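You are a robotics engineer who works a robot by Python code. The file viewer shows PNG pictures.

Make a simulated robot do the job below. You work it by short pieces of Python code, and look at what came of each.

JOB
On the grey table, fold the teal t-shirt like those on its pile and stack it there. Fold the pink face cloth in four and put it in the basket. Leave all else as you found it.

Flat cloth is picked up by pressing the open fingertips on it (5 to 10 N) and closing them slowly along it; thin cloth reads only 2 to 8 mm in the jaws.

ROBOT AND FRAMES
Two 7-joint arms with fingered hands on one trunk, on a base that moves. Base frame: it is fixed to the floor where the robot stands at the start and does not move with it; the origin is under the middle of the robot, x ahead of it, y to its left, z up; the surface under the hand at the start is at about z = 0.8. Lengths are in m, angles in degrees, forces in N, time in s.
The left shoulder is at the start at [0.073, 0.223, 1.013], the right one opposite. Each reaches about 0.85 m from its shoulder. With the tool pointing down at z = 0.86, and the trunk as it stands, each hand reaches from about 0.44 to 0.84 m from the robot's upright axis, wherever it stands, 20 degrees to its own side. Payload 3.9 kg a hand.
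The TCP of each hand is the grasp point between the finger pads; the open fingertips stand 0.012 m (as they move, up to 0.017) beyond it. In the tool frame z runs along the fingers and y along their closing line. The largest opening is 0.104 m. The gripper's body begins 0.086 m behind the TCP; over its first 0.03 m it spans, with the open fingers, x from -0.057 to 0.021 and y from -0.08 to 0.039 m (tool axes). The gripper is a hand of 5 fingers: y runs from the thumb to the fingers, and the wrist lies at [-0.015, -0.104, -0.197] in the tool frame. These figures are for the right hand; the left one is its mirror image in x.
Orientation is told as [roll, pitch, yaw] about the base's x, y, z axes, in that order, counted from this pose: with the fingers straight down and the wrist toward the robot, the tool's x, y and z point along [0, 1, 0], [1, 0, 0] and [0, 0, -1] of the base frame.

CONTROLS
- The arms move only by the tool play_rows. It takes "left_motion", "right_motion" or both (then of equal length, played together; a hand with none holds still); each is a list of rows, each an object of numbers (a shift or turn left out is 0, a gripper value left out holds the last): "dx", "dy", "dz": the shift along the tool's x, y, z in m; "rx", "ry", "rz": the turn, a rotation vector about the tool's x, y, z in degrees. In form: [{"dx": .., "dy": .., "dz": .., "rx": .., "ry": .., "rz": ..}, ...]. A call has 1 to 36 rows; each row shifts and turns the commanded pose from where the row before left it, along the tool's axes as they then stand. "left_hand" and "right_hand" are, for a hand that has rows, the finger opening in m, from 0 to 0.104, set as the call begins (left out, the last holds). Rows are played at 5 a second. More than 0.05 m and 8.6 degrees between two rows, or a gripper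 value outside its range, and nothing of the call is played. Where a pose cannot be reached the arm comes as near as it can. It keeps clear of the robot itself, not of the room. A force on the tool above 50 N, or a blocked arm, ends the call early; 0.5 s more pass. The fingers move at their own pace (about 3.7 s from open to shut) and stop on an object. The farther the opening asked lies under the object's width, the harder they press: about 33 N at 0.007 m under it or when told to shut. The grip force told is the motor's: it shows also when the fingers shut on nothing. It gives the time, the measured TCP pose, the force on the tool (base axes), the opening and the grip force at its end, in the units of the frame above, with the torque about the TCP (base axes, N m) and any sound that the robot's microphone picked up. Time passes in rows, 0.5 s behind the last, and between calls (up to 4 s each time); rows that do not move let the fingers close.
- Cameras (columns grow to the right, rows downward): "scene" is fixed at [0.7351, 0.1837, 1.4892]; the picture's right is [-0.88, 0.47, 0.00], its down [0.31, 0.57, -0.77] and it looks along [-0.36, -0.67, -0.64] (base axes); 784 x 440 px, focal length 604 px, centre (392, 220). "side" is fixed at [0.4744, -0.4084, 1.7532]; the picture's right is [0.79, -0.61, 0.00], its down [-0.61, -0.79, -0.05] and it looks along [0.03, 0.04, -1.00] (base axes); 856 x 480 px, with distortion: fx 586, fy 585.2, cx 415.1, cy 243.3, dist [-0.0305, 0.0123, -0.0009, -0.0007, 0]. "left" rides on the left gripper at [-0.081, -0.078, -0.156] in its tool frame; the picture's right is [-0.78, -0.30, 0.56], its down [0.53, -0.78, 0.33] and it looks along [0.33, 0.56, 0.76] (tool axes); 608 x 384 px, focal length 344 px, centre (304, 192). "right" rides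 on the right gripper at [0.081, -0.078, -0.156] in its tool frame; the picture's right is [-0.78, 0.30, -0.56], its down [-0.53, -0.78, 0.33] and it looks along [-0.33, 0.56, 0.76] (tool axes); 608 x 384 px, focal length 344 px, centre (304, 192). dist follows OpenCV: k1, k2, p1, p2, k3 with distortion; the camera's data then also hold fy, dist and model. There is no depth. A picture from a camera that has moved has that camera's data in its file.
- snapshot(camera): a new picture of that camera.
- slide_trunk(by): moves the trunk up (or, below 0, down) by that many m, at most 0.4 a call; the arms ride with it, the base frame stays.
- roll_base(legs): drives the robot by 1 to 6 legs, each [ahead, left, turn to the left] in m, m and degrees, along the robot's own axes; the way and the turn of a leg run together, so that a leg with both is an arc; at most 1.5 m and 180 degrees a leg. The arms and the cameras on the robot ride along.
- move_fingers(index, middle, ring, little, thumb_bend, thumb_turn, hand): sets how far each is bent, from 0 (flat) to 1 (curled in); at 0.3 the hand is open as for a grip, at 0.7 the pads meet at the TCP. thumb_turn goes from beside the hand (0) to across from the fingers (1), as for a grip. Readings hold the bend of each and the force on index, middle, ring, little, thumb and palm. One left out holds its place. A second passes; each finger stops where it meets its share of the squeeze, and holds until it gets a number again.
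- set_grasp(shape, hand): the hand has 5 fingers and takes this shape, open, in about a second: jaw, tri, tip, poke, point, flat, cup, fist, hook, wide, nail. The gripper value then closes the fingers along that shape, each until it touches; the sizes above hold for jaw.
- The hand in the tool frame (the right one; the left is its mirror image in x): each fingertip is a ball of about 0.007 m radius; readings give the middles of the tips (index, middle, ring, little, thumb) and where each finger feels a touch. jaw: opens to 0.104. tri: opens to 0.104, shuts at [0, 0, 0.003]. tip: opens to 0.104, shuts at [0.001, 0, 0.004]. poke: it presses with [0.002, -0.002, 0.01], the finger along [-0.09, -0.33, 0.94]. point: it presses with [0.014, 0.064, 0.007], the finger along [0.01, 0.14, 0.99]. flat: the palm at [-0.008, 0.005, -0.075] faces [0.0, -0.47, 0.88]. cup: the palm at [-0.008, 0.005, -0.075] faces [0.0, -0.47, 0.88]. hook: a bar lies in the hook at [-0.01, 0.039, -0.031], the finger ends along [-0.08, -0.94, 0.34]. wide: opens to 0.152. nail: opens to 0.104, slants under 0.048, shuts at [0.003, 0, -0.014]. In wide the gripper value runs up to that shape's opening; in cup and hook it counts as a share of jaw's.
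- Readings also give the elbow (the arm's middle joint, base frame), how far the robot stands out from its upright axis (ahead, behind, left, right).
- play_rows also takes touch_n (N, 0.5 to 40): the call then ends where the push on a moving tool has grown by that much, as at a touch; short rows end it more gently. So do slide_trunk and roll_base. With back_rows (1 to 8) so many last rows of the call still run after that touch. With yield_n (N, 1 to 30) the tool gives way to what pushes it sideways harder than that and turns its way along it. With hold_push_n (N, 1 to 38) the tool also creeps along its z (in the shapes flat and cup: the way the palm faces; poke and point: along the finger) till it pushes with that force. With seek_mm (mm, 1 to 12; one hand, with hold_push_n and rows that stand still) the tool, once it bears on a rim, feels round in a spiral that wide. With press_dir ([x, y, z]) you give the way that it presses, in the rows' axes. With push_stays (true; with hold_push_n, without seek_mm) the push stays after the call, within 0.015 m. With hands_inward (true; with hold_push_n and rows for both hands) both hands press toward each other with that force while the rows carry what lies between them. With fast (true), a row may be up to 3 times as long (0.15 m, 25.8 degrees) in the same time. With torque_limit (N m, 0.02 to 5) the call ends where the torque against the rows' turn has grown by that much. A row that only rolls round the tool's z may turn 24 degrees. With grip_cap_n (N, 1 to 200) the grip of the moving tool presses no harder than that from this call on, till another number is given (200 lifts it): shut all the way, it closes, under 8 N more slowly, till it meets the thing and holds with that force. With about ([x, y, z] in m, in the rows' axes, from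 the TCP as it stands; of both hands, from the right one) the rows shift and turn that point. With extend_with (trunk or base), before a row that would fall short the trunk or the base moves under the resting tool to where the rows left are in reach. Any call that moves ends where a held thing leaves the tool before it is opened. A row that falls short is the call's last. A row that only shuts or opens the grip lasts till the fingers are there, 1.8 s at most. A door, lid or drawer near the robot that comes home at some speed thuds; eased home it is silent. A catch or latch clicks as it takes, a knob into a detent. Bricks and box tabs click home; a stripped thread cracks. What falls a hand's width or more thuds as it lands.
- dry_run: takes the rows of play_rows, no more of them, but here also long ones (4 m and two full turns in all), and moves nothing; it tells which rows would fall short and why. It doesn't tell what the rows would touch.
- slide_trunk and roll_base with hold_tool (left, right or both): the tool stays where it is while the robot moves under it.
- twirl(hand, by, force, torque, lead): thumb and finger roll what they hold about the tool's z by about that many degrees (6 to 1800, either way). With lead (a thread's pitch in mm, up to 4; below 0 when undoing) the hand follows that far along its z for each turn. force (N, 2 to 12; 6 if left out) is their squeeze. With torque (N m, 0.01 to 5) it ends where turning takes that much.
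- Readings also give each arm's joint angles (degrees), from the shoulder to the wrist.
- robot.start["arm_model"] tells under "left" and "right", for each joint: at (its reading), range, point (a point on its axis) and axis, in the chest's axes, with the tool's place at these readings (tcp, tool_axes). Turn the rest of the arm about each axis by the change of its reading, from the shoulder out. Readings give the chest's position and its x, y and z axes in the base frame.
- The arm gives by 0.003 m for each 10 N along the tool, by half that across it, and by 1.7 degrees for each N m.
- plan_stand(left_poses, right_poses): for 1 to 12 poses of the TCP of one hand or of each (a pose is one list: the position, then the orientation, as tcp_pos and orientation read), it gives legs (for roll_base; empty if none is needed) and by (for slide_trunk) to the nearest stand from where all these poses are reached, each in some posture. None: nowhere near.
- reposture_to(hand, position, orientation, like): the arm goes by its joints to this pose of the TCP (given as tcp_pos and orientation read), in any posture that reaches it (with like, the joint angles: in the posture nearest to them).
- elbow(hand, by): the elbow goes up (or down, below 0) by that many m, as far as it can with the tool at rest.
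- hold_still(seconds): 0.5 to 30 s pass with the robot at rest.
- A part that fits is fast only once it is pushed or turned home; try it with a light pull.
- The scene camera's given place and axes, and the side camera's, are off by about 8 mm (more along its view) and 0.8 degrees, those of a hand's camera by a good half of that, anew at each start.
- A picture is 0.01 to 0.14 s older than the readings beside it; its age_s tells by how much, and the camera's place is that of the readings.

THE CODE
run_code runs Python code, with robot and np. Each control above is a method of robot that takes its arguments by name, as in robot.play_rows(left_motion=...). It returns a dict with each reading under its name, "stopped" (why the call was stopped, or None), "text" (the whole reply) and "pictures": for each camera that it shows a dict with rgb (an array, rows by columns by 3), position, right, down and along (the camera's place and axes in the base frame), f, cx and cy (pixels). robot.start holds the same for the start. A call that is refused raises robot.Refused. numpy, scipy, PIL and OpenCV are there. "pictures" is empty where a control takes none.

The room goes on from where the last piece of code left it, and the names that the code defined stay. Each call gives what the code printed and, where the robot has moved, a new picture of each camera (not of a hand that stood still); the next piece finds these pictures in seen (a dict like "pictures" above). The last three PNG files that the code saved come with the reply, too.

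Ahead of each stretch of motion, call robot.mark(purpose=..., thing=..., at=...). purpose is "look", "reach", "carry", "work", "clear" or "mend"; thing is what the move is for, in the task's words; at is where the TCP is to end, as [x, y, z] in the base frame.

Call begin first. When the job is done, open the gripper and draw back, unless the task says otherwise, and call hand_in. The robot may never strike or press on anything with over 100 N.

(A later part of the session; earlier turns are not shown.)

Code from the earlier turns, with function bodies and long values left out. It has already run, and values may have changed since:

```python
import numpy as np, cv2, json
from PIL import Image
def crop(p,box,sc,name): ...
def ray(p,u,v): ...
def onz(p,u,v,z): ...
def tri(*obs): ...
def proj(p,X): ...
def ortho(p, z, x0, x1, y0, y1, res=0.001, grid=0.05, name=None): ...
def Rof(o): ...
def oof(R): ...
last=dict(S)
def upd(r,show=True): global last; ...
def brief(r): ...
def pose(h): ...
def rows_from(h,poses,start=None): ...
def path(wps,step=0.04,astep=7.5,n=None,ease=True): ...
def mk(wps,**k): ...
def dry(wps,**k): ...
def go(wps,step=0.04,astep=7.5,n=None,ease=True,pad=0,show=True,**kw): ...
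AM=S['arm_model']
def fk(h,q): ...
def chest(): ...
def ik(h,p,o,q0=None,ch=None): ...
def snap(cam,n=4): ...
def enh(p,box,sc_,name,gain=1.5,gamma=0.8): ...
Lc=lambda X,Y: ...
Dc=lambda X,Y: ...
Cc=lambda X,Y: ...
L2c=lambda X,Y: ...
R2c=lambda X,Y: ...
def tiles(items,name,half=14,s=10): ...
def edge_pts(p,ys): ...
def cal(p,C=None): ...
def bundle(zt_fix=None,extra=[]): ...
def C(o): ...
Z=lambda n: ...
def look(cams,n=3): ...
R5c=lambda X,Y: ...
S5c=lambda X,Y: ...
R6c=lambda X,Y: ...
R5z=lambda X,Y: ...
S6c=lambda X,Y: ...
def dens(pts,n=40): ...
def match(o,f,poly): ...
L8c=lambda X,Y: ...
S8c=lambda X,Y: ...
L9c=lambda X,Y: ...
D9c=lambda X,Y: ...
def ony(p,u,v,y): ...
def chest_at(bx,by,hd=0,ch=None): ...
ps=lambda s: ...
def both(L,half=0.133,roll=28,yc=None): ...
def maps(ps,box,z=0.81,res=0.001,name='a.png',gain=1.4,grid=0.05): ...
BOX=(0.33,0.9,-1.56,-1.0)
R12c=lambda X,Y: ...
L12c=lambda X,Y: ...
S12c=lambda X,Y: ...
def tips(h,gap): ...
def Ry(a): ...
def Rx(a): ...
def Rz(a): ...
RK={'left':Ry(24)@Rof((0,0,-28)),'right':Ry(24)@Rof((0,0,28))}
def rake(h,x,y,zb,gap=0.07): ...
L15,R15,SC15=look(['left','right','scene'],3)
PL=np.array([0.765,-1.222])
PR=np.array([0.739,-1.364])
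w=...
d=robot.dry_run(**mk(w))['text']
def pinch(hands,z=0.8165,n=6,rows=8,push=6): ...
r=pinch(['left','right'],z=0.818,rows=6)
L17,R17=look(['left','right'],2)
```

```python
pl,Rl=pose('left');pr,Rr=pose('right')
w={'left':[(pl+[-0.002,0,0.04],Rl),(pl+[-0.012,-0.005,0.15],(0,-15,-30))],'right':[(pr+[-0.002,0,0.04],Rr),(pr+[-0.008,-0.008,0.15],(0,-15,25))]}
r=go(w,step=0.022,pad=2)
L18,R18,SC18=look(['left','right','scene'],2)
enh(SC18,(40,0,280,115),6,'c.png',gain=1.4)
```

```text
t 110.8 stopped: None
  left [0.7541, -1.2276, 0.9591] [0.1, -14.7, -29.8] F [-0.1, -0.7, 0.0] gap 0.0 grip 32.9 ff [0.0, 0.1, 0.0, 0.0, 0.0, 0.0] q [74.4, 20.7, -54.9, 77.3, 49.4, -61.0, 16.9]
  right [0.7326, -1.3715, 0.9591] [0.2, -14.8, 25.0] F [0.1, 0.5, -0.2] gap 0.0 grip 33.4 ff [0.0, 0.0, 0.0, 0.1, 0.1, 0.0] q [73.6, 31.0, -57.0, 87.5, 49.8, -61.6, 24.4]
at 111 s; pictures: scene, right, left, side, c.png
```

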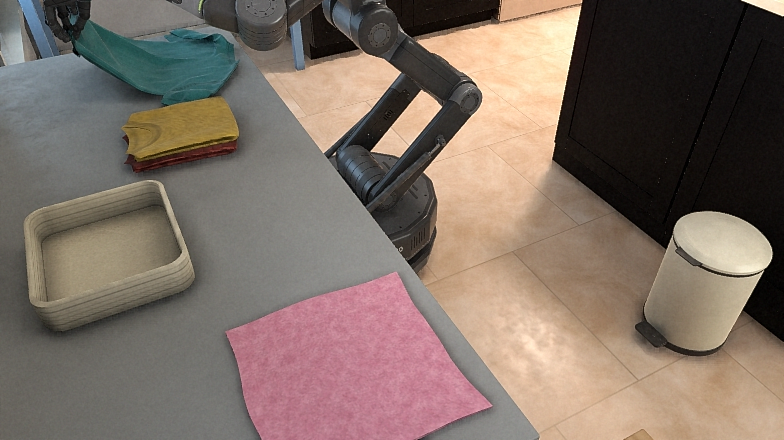

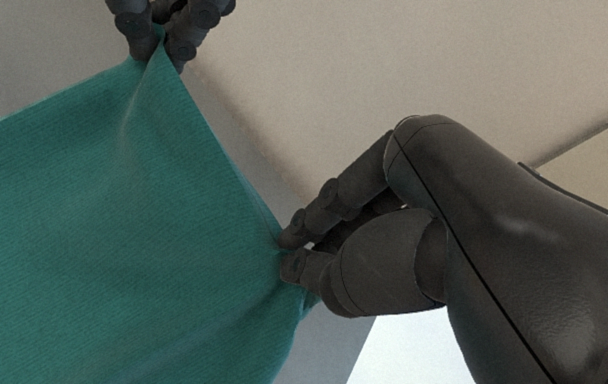

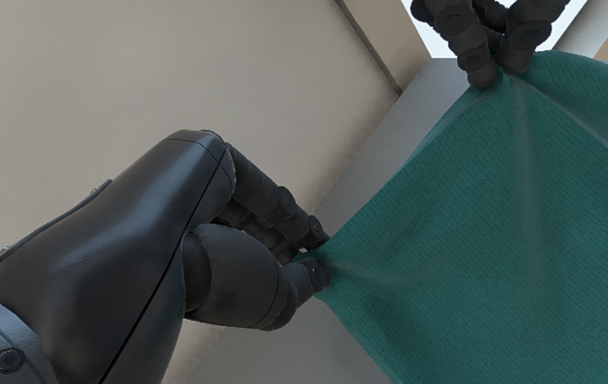

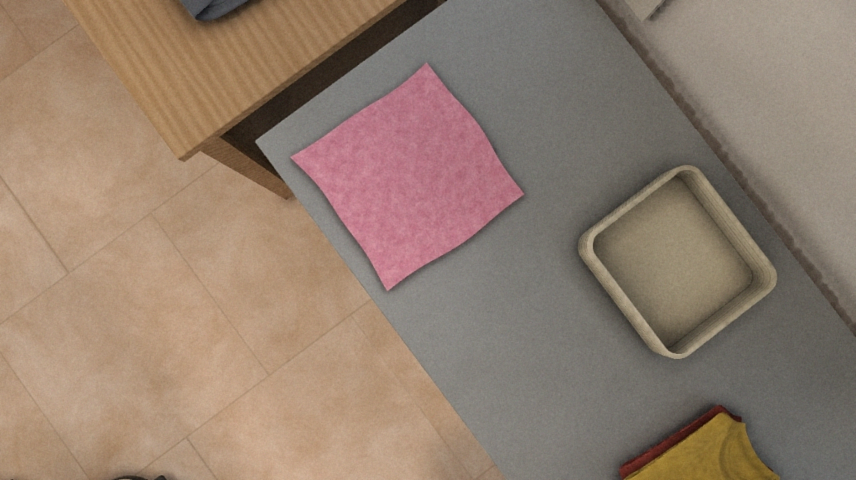

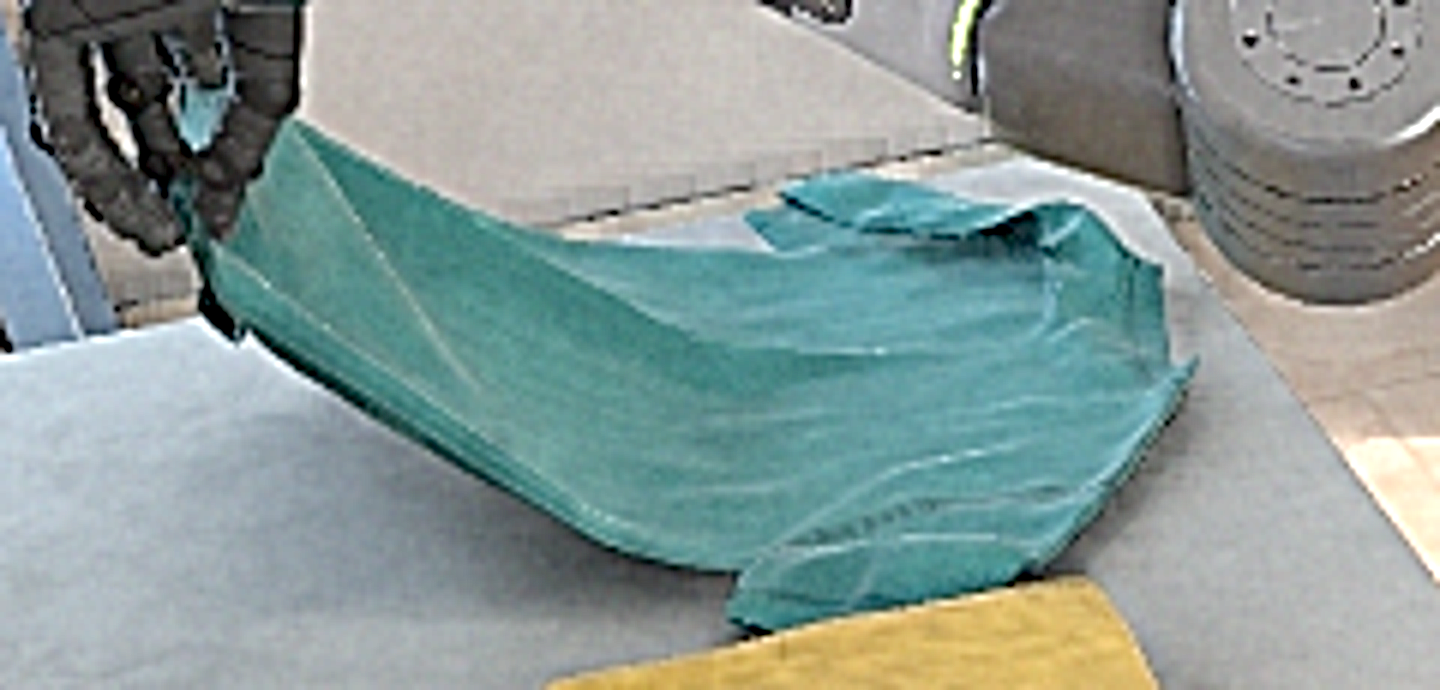

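```python
w={'left':[((0.79,-1.255,0.915),(0,-15,-30)),((0.815,-1.212,0.872),(0,-18,-27)),((0.828,-1.172,0.848),(0,-22,-25)),((0.832,-1.178,0.826),(0,-25,-25))],
   'right':[((0.768,-1.398,0.905),(0,-15,25)),((0.795,-1.353,0.856),(0,-18,27)),((0.811,-1.314,0.832),(0,-22,28)),((0.815,-1.321,0.826),(0,-25,28))]}
d=robot.dry_run(**mk(w,step=0.018))['text']; print(d[:600])
if d.startswith('every'):
    r=go(w,step=0.018)
    L19,R19,SC19=look(['left','right','scene'],2)
    enh(SC19,(30,10,270,125),6,'c.png',gain=1.4)
```

```text
every row is in reach
left fingertips at the last pose, as now bent (base frame): [[0.835, -1.187, 0.823], [0.84, -1.169, 0.822], [0.844, -1.153, 0.826], [0.847, -1.138, 0.837], [0.826, -1.175, 0.821]]
right fingertips at the last pose, as now bent (base frame): [[0.817, -1.312, 0.824], [0.823, -1.33, 0.824], [0.826, -1.346, 0.826], [0.831, -1.361, 0.839], [0.81, -1.324, 0.821]]
t 117.4 stopped: None
  left [0.8321, -1.1778, 0.8257] [0.0, -24.9, -24.8] F [-0.5, -0.5, 0.0] gap 0.0 grip 33.3 ff [0.1, 0.1, 0.1, 0.1, 0.1, 0.1] q [63.4, 16.7, -52.7, 53.6, 47.8, -29.5, 2.9]
  right [0.8148, -1.3215, 0.8261] [0.0, -24.9, 28.0] F [-0.1, 0.2, 0.1] gap 0.0 grip 33.1 ff [0.1, 0.0, 0.0, 0.0, 0.0, 0.0] q [64.2, 16.0, -58.2, 57.3, 45.3, -29.3, 9.4]
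at 118 s; pictures: scene, right, left, side, c.png
```

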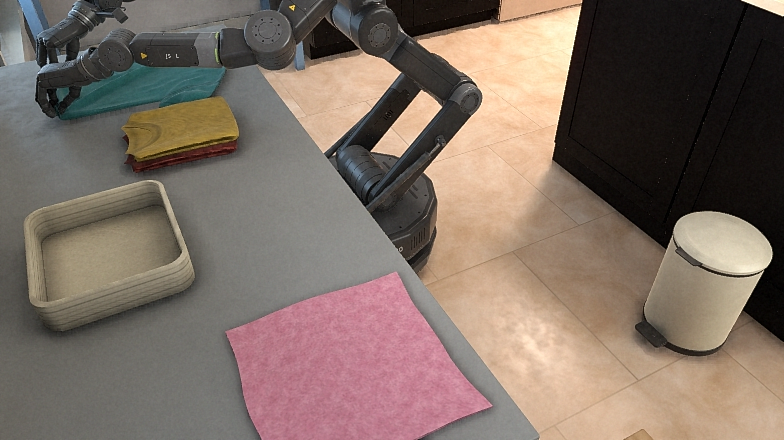

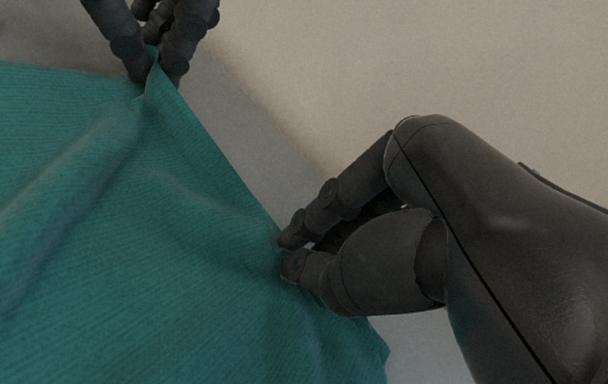

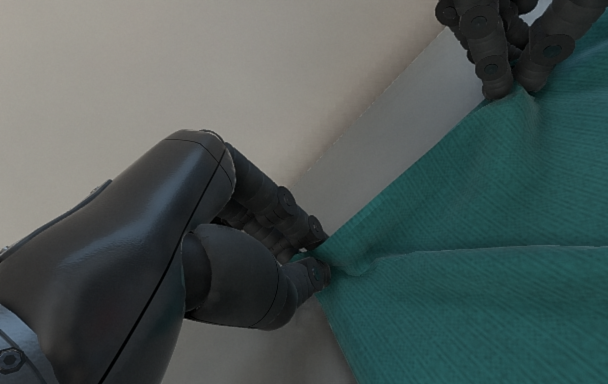

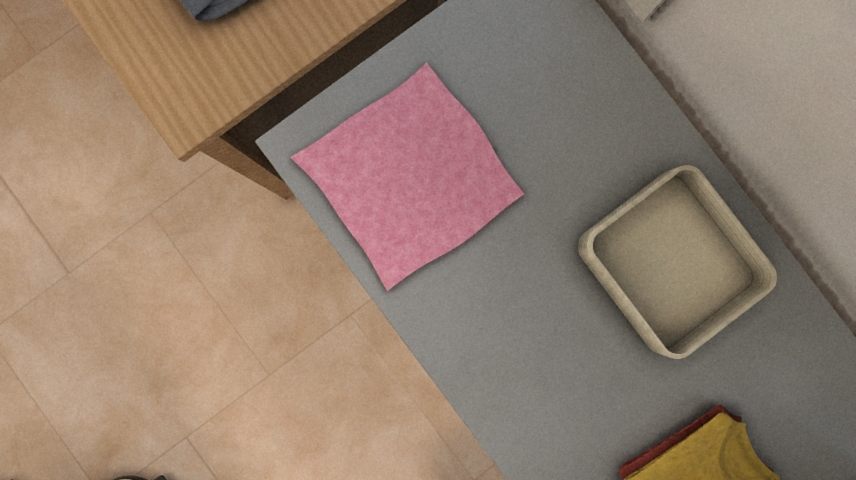

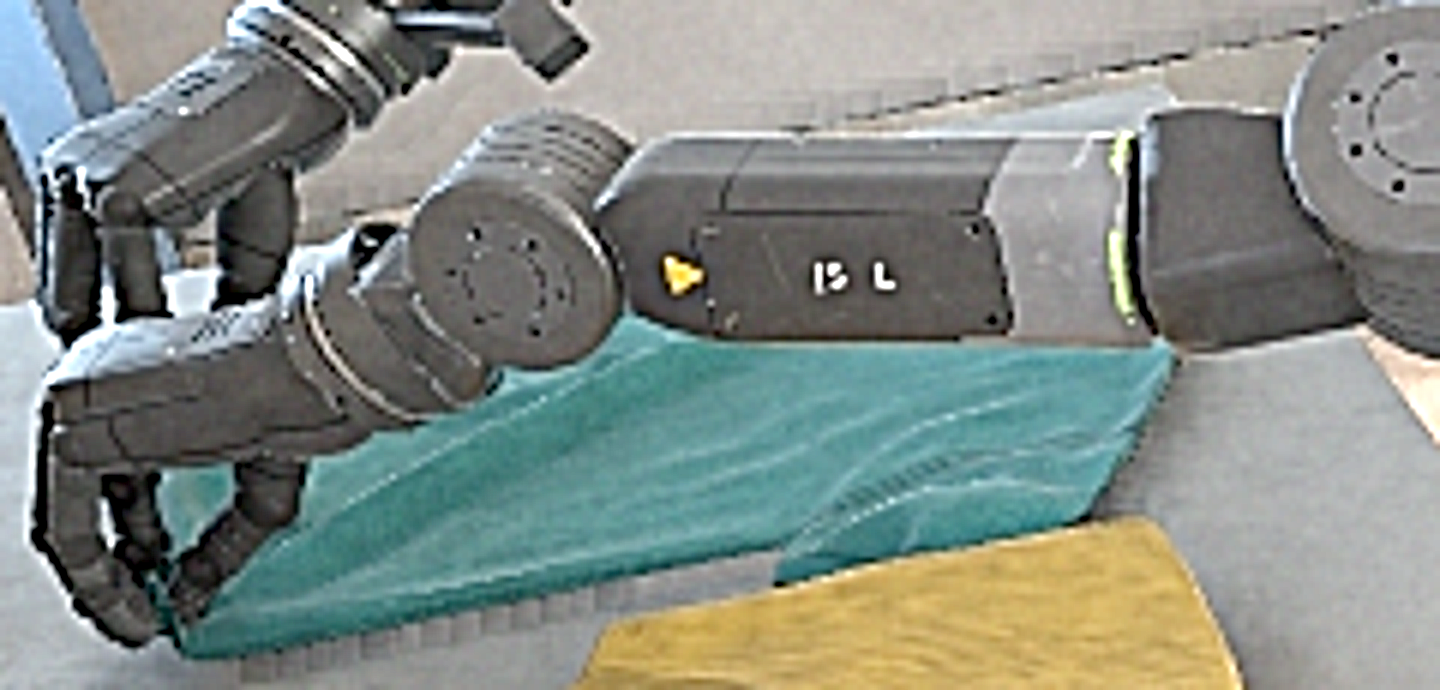

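```python
robot.mark(purpose="clear",thing="teal t-shirt",at=[0.57,-1.21,1.03])
r=upd(robot.play_rows(left_motion=Z(3),right_motion=Z(3),left_hand=0.035,right_hand=0.035),False)
w={'left':[((0.822,-1.174,0.87),(0,-22,-25)),((0.73,-1.18,0.97),(0,-8,-32)),((0.57,-1.20,1.03),(0,10,-38))],
   'right':[((0.805,-1.326,0.87),(0,-22,28)),((0.72,-1.35,0.97),(0,-8,26)),((0.55,-1.40,1.03),(0,10,22))]}
r=go(w,step=0.035)
s=bundle(zt_fix=0.802); ZT=0.8015
L20,R20,SC20=look(['left','right','scene'],3)
BOX=(0.35,0.92,-1.56,-1.0)
maps([L20,R20],BOX,z=0.807,res=0.0008)
enh(SC20,(30,10,270,125),6,'c.png',gain=1.4)
```

```text
t 122.2 stopped: None
  left [0.5692, -1.1991, 1.0304] [-0.3, 9.6, -38.2] F [0.5, -0.3, -0.2] gap 0.0358 grip 0.2 ff [0.1, 0.0, 0.1, 0.0, 0.1, 0.0] q [84.6, 27.8, -54.0, 101.1, 72.6, -97.9, 26.5]
  right [0.549, -1.4007, 1.0299] [-0.2, 9.8, 22.1] F [0.0, -0.1, 0.1] gap 0.0354 grip 0.1 ff [0.0, 0.0, 0.0, 0.0, 0.1, 0.1] q [83.7, 36.6, -52.8, 110.4, 71.1, -102.5, 41.2]
scene [-0.0047  0.0059  0.0013] [-0.2799  0.133   0.382 ]
side [-0.0004  0.0006 -0.002 ] [-0.4392 -0.2433  0.5417]
left [-0.0024  0.0003  0.003 ] [-0.0246 -0.1378  0.1373]
right [-0.0013  0.0002  0.0041] [ 0.0714  0.1644 -0.008 ]
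zt,edge [0.8021 0.3942 0.0204] rms 0.4839549843769131 max 1.2620782184450263
pNR [ 0.4132 -0.4058  0.8047]
pFR [ 0.6855 -0.4182  0.8043]
pNL [ 0.4221 -0.1355  0.8049]
pFL [ 0.6959 -0.1479  0.8044]
tab [ 0.3926 -0.0763  0.8019]
Bc [ 0.5466 -0.8044  0.8058]
Bo [ 0.58   -0.8007  0.8034]
seam [ 0.4978 -0.6581  0.8643]
Atip [ 0.4726 -0.5952  0.8207]
orange [ 0.4943 -0.6839  0.8318]
three [ 0.4819 -0.7019  0.797 ]
at 122 s; pictures: scene, right, left, side, a.png, c.png
```

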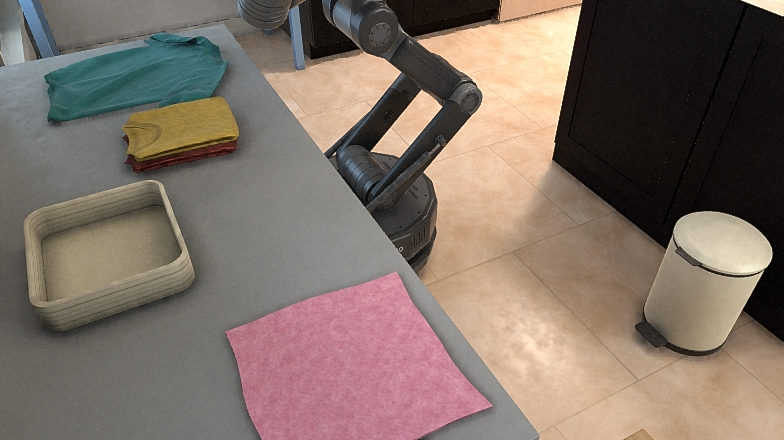

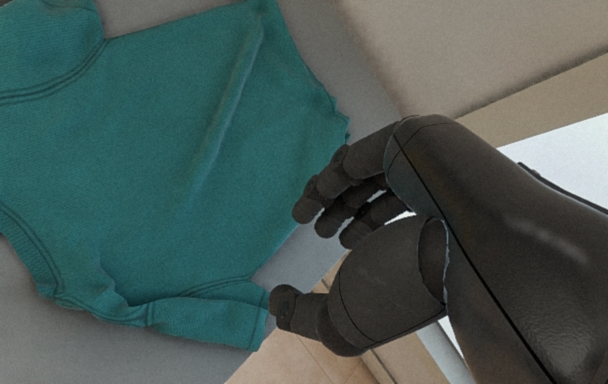

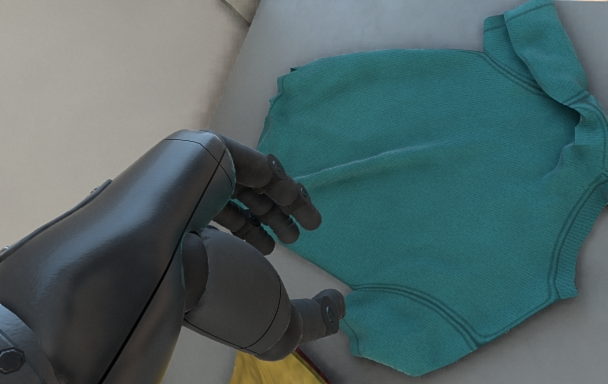

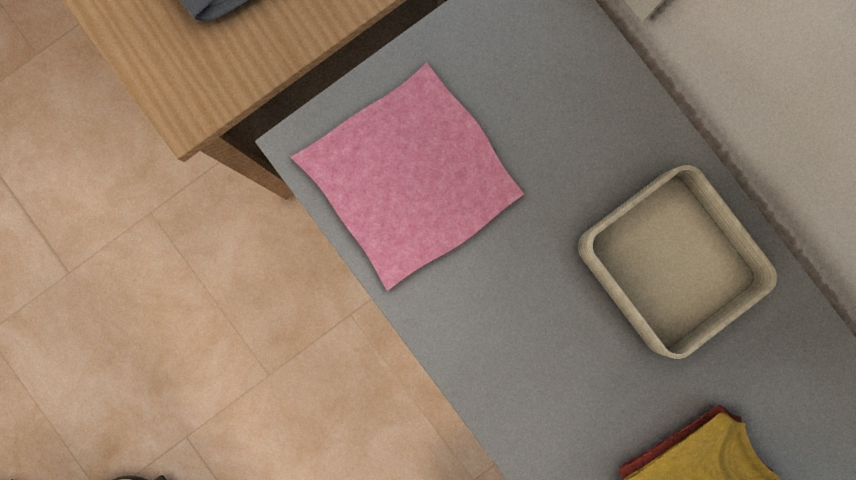

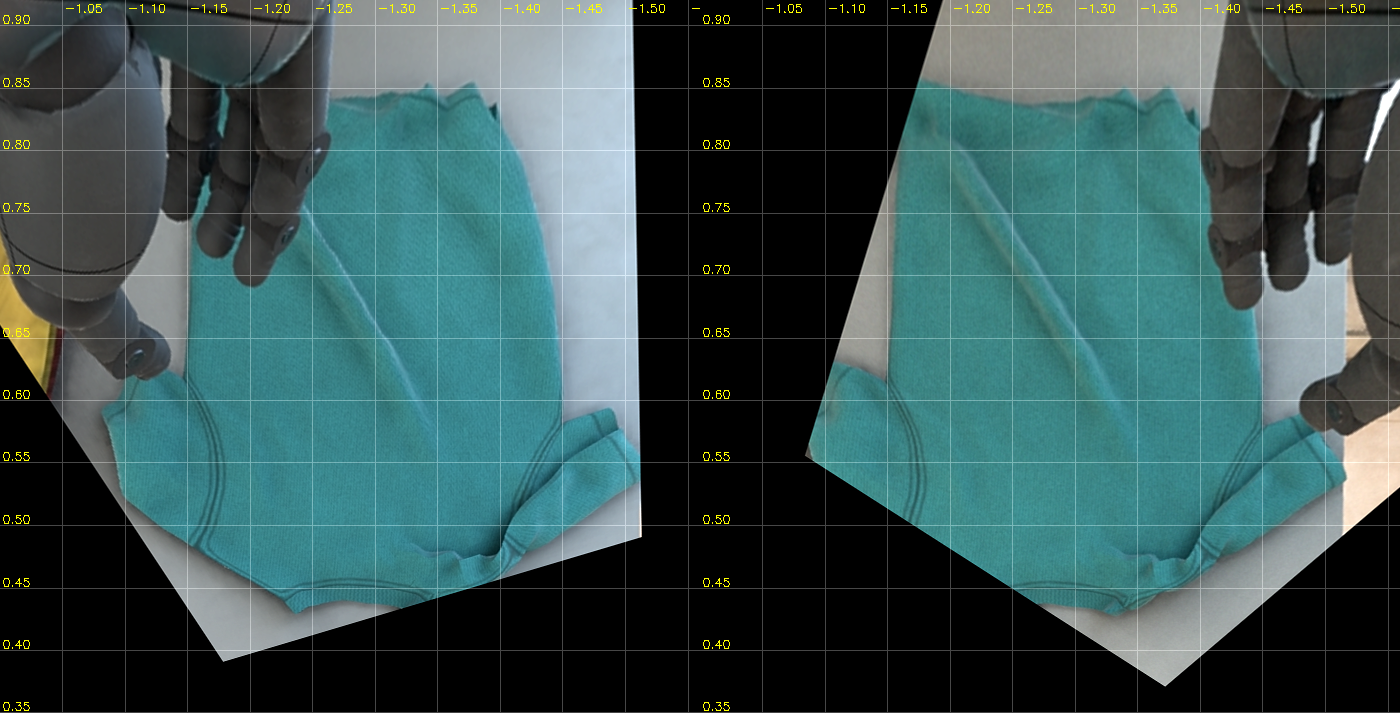

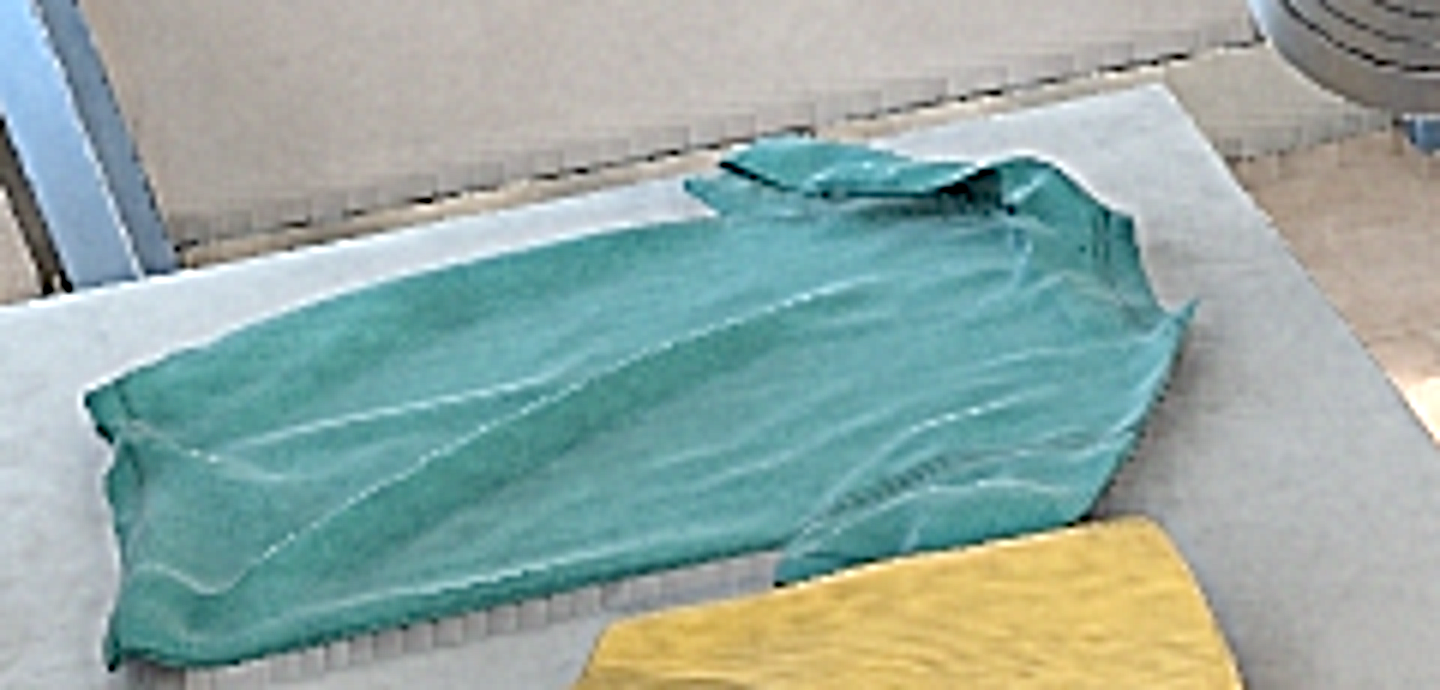

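```python
enh(L20,(240,20,420,170),7,'a.png',gain=1.8)
enh(R20,(230,0,380,160),7,'b.png',gain=1.8)
enh(R20,(0,180,300,384),4.5,'c.png',gain=1.8)
```

```text
at 122 s; pictures: a.png, b.png, c.png
```

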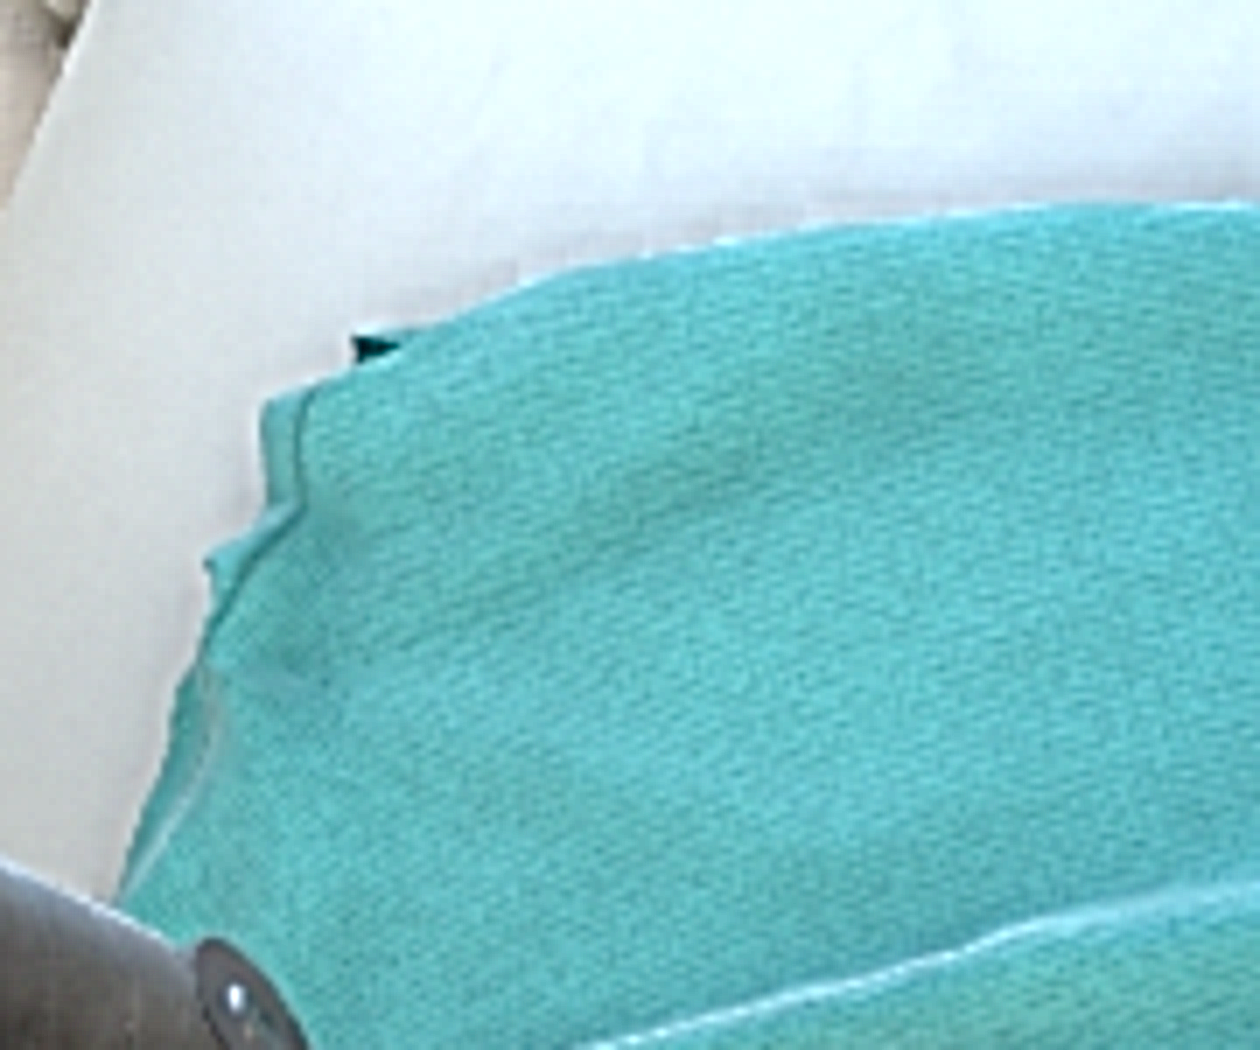

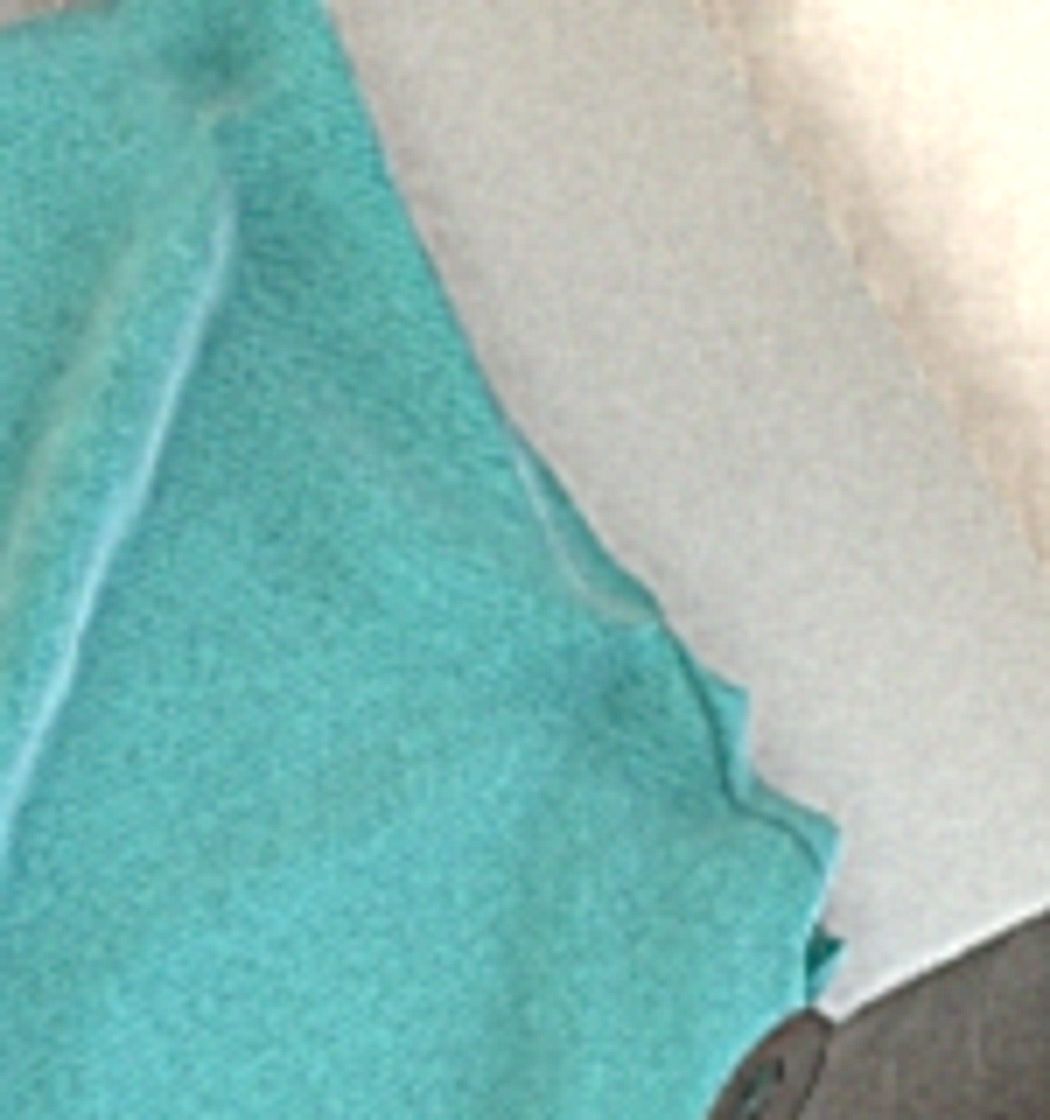

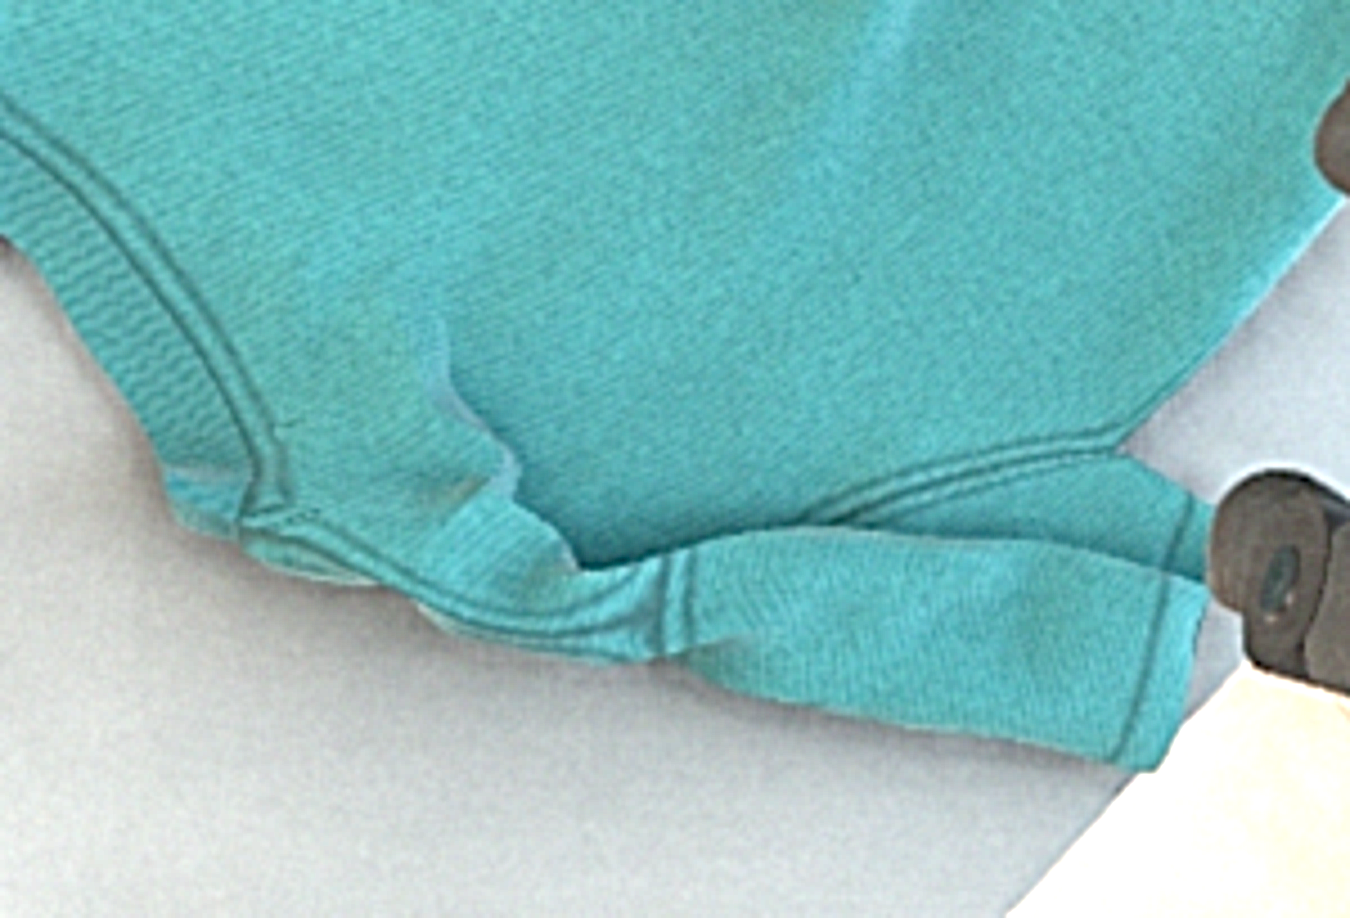

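```python
CH1=(np.array(last['chest position']),np.array(last['chest axes']).T)
def margin(h,q):
    rg=np.array(AM[h]['range']); return min((q-rg[:,0]).min(),(rg[:,1]-q).min())
def ev(stand,Ps,verbose=False):
    ch=chest_at(*stand); worst=1e3; out=[]
    for h,L in Ps.items():
        q=np.array([75,20,-60,70,55,-60,20.])
        for p,o in L:
            q,e,el=ik(h,p,o,q,ch); m=margin(h,q)-20*e; worst=min(worst,m,q[3]-15)
            if verbose: print(h,p,q.round(0),round(e,2),el)
    return worst
def tilt(yaw,pitch,lean=0): # lean: about the closing axis
    return Rof((lean,pitch,yaw))
for yl,yr in ((-70,-60),(-80,-75),(-70,60)):
  Ps={'left':[((0.815,-1.39,0.813),tilt(yl,0,0)),((0.815,-1.435,0.85),tilt(yl,-15)),((0.815,-1.35,0.825),tilt(yl,-40))],
      'right':[((0.56,-1.478,0.813),tilt(yr,0)),((0.56,-1.39,0.92),tilt(yr,-15*np.sign(-yr))),((0.57,-1.28,0.83),tilt(yr,-30*np.sign(-yr)))]}
  for st in [(0.10,-1.27,-20),(0.10,-1.27,-35),(0.12,-1.25,-45),(0.12,-1.18,-35),(0.14,-1.2,-30),(0.14,-1.2,-45),(0.12,-1.1,-45)]:
    print(yl,yr,st,round(ev(st,Ps),1))
```

```text
-70 -60 (0.1, -1.27, -20) -90.2
-70 -60 (0.1, -1.27, -35) -153.8
-70 -60 (0.12, -1.25, -45) -165.2
-70 -60 (0.12, -1.18, -35) -56.6
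-70 -60 (0.14, -1.2, -30) -65.7
-70 -60 (0.14, -1.2, -45) -96.9
-70 -60 (0.12, -1.1, -45) -10.4
-80 -75 (0.1, -1.27, -20) -145.1
-80 -75 (0.1, -1.27, -35) -218.1
-80 -75 (0.12, -1.25, -45) -231.0
-80 -75 (0.12, -1.18, -35) -122.6
-80 -75 (0.14, -1.2, -30) -119.1
-80 -75 (0.14, -1.2, -45) -162.3
-80 -75 (0.12, -1.1, -45) -75.9
-70 60 (0.1, -1.27, -20) -7.5
-70 60 (0.1, -1.27, -35) -82.3
-70 60 (0.12, -1.25, -45) -122.6
-70 60 (0.12, -1.18, -35) 3.1
-70 60 (0.14, -1.2, -30) 10.7
-70 60 (0.14, -1.2, -45) -59.5
-70 60 (0.12, -1.1, -45) -17.8
at 122 s; pictures: none, as the robot has not moved
```

```python
yl,yr=-70,60
Ps={'left':[((0.815,-1.39,0.813),tilt(yl,0,0)),((0.815,-1.435,0.85),tilt(yl,-15)),((0.815,-1.35,0.825),tilt(yl,-40))],
    'right':[((0.56,-1.478,0.813),tilt(yr,0)),((0.56,-1.39,0.92),tilt(yr,5)),((0.57,-1.28,0.83),tilt(yr,15))]}
for st in [(0.14,-1.2,-30),(0.14,-1.25,-20)]: print(st,ev(st,Ps,True))
print('end stand')
Pr={'right':[((0.815,-1.39,0.813),tilt(90,0)),((0.815,-1.435,0.85),tilt(90,10)),((0.815,-1.34,0.825),tilt(90,30))],
    'left':[((0.56,-1.478,0.813),tilt(90,0)),((0.56,-1.39,0.92),tilt(90,10)),((0.57,-1.28,0.83),tilt(90,20))]}
Pl={'right':[((0.83,-1.17,0.813),tilt(90,0)),((0.83,-1.25,0.825),tilt(90,-40))],
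    'left':[((0.60,-1.115,0.813),tilt(90,0)),((0.59,-1.29,0.83),tilt(90,-30))]}
for st in [(0.55,-1.86,90),(0.5,-1.84,80)]: print(st,ev(st,Pr,True),ev(st,Pl,True))
```

```text
left (0.815, -1.39, 0.813) [ 70.  23. -55.  50.  71. -59. -24.] 0.0 [ 0.5841 -1.0675  1.005 ]
left (0.815, -1.435, 0.85) [ 67.  24. -50.  57.  73. -48. -24.] 0.0 [ 0.579  -1.0589  0.99  ]
left (0.815, -1.35, 0.825) [ 39.  30. -22.  70.  96. -37. -62.] 0.0 [ 0.5117 -0.9748  0.8948]
right (0.56, -1.478, 0.813) [ 62.  24. -59.  81.  84. -73. -46.] 0.0 [ 0.2279 -1.6425  0.9693]
right (0.56, -1.39, 0.92) [ 74.  15. -61.  89.  81. -82. -23.] 0.0 [ 0.2863 -1.6198  1.0205]
right (0.57, -1.28, 0.83) [ 71.  -3. -74.  79.  69. -80. -15.] 0.0 [ 0.3354 -1.5305  0.9992]
(0.14, -1.2, -30) 20.365634393729067
left (0.815, -1.39, 0.813) [ 72.  13. -54.  41.  73. -60. -35.] 0.0 [ 0.5527 -1.1024  1.0119]
left (0.815, -1.435, 0.85) [ 68.  14. -48.  49.  75. -51. -35.] 0.0 [ 0.547  -1.0909  0.9932]
left (0.815, -1.35, 0.825) [ 45.  22. -23.  61.  97. -45. -69.] 0.0 [ 0.4865 -1.0168  0.9002]
right (0.56, -1.478, 0.813) [ 60.  35. -61.  96.  82. -66. -32.] 0.0 [ 0.2538 -1.715   0.9747]
right (0.56, -1.39, 0.92) [ 74.  23. -63. 100.  79. -79. -10.] 0.0 [ 0.3294 -1.677   1.0252]
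right (0.57, -1.28, 0.83) [ 72.   3. -76.  86.  67. -78.  -3.] 0.0 [ 0.3818 -1.5731  1.0027]
(0.14, -1.25, -20) 25.8411972292637
end stand
right (0.815, -1.39, 0.813) [ 51.  62. -60. 119.  38. -68.  57.] 0.0 [ 1.0535 -1.6991  1.0145]
right (0.815, -1.435, 0.85) [ 56.  64. -57. 123.  54. -80.  54.] 0.0 [ 1.0605 -1.6985  1.0353]
right (0.815, -1.34, 0.825) [ 68.  42. -60.  81.  65. -91.  33.] 0.0 [ 0.9774 -1.5949  1.0168]
left (0.56, -1.478, 0.813) [  51.   15.  -72.  121.   14. -109.   77.] 0.0 [ 0.261  -1.5904  0.9047]
left (0.56, -1.39, 0.92) [  66.    8.  -55.  102.   36. -113.   64.] 0.0 [ 0.2948 -1.5334  0.9785]
left (0.57, -1.28, 0.83) [ 70.  -1. -56.  59.  37. -91.  45.] 0.0 [ 0.3477 -1.5247  0.9957]
right (0.83, -1.17, 0.813) [ 69.  32. -60.  59.  50. -57.  24.] 0.0 [ 0.9331 -1.5645  1.0114]
right (0.83, -1.25, 0.825) [ 23.  40. -29. 100. -11. -35.  57.] 0.0 [ 0.9769 -1.7289  0.8874]
left (0.6, -1.115, 0.813) [ 82. -19. -79.   7.  51. -43.  38.] 2.89 [ 0.4515 -1.5294  1.0617]
left (0.59, -1.29, 0.83) [ 72.  12. -95.  93.  -1. -82.  95.] 0.0 [ 0.2797 -1.5269  0.9972]
(0.55, -1.86, 90) 1.99788617311776 -53.82382168989908
right (0.815, -1.39, 0.813) [ 54.  56. -60. 112.  43. -65.  45.] 0.0 [ 1.0095 -1.7386  1.0025]
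right (0.815, -1.435, 0.85) [ 59.  58. -59. 117.  56. -78.  43.] 0.0 [ 1.0181 -1.7384  1.0252]
right (0.815, -1.34, 0.825) [ 71.  33. -63.  73.  64. -90.  23.] 0.0 [ 0.9331 -1.6155  1.0199]
left (0.56, -1.478, 0.813) [  63.   16.  -85.  123.   24. -113.  100.] 0.0 [ 0.2627 -1.4868  0.9555]
left (0.56, -1.39, 0.92) [  74.   17.  -66.  108.   47. -112.   83.] 0.0 [ 0.2632 -1.4569  1.0208]
left (0.57, -1.28, 0.83) [ 73.  11. -67.  71.  48. -92.  62.] 0.0 [ 0.2949 -1.4604  1.0089]
right (0.83, -1.17, 0.813) [ 73.  21. -61.  46.  54. -54.  12.] 0.0 [ 0.8775 -1.5757  1.0189]
right (0.83, -1.25, 0.825) [ 25.  26. -19.  94.  13. -29.  19.] 0.0 [ 0.8814 -1.7523  0.8518]
left (0.6, -1.115, 0.813) [ 82. -15. -61.   7.  32. -51.  42.] 0.29 [ 0.4398 -1.4845  1.0643]
left (0.59, -1.29, 0.83) [ 56.  13. -76.  98. -14. -90.  82.] 0.0 [ 0.2744 -1.5083  0.9229]
(0.5, -1.84, 80) 1.9901267907553766 -7.6701878106928545
at 122 s; pictures: none, as the robot has not moved
```

```python
RK['right']=Rof((0,20,33))
w={'right':[rake('right',0.585,-1.43,0.87),rake('right',0.572,-1.442,0.8085)]}
w2={'right':[rake('right',0.525,-1.473,0.8085),rake('right',0.49,-1.495,0.814),rake('right',0.468,-1.508,0.83),rake('right',0.475,-1.50,0.90)]}
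d=robot.dry_run(**mk({'right':w['right']+w2['right']}))['text']; print(d[:400])
if d.startswith('every'):
    robot.mark(purpose="mend",thing="teal t-shirt, flipped sleeve edge",at=w2['right'][-2][0].tolist())
    r=go(w,step=0.028,right_hand=0.07,show=False)
    r=go(w2,step=0.016)
    L21,R21,SC21=look(['left','right','scene'],2)
    maps([L21,R21],(0.38,0.7,-1.6,-1.25),z=0.807,res=0.0005)
```

```text
every row is in reach
right fingertips at the last pose, as now bent (base frame): [[0.457, -1.501, 0.913], [0.466, -1.515, 0.913], [0.476, -1.528, 0.917], [0.489, -1.537, 0.927], [0.42, -1.532, 0.931]]
t 127.9 stopped: None
  left [0.5692, -1.1998, 1.0303] [-0.3, 9.6, -38.2] F [0.4, -0.6, -0.1] gap 0.0358 grip 0.1 ff [0.1, 0.1, 0.0, 0.0, 0.0, 0.1] q [84.8, 27.7, -53.9, 100.9, 72.7, -98.0, 26.4]
  right [0.4418, -1.5197, 0.9243] [-0.2, 19.9, 33.1] F [-0.1, 0.0, -0.1] gap 0.0694 grip 0.1 ff [0.1, 0.1, 0.0, 0.0, 0.0, 0.0] q [65.2, 65.3, -50.5, 128.7, 80.6, -91.5, 24.4]
at 128 s; pictures: scene, right, side, a.png
```

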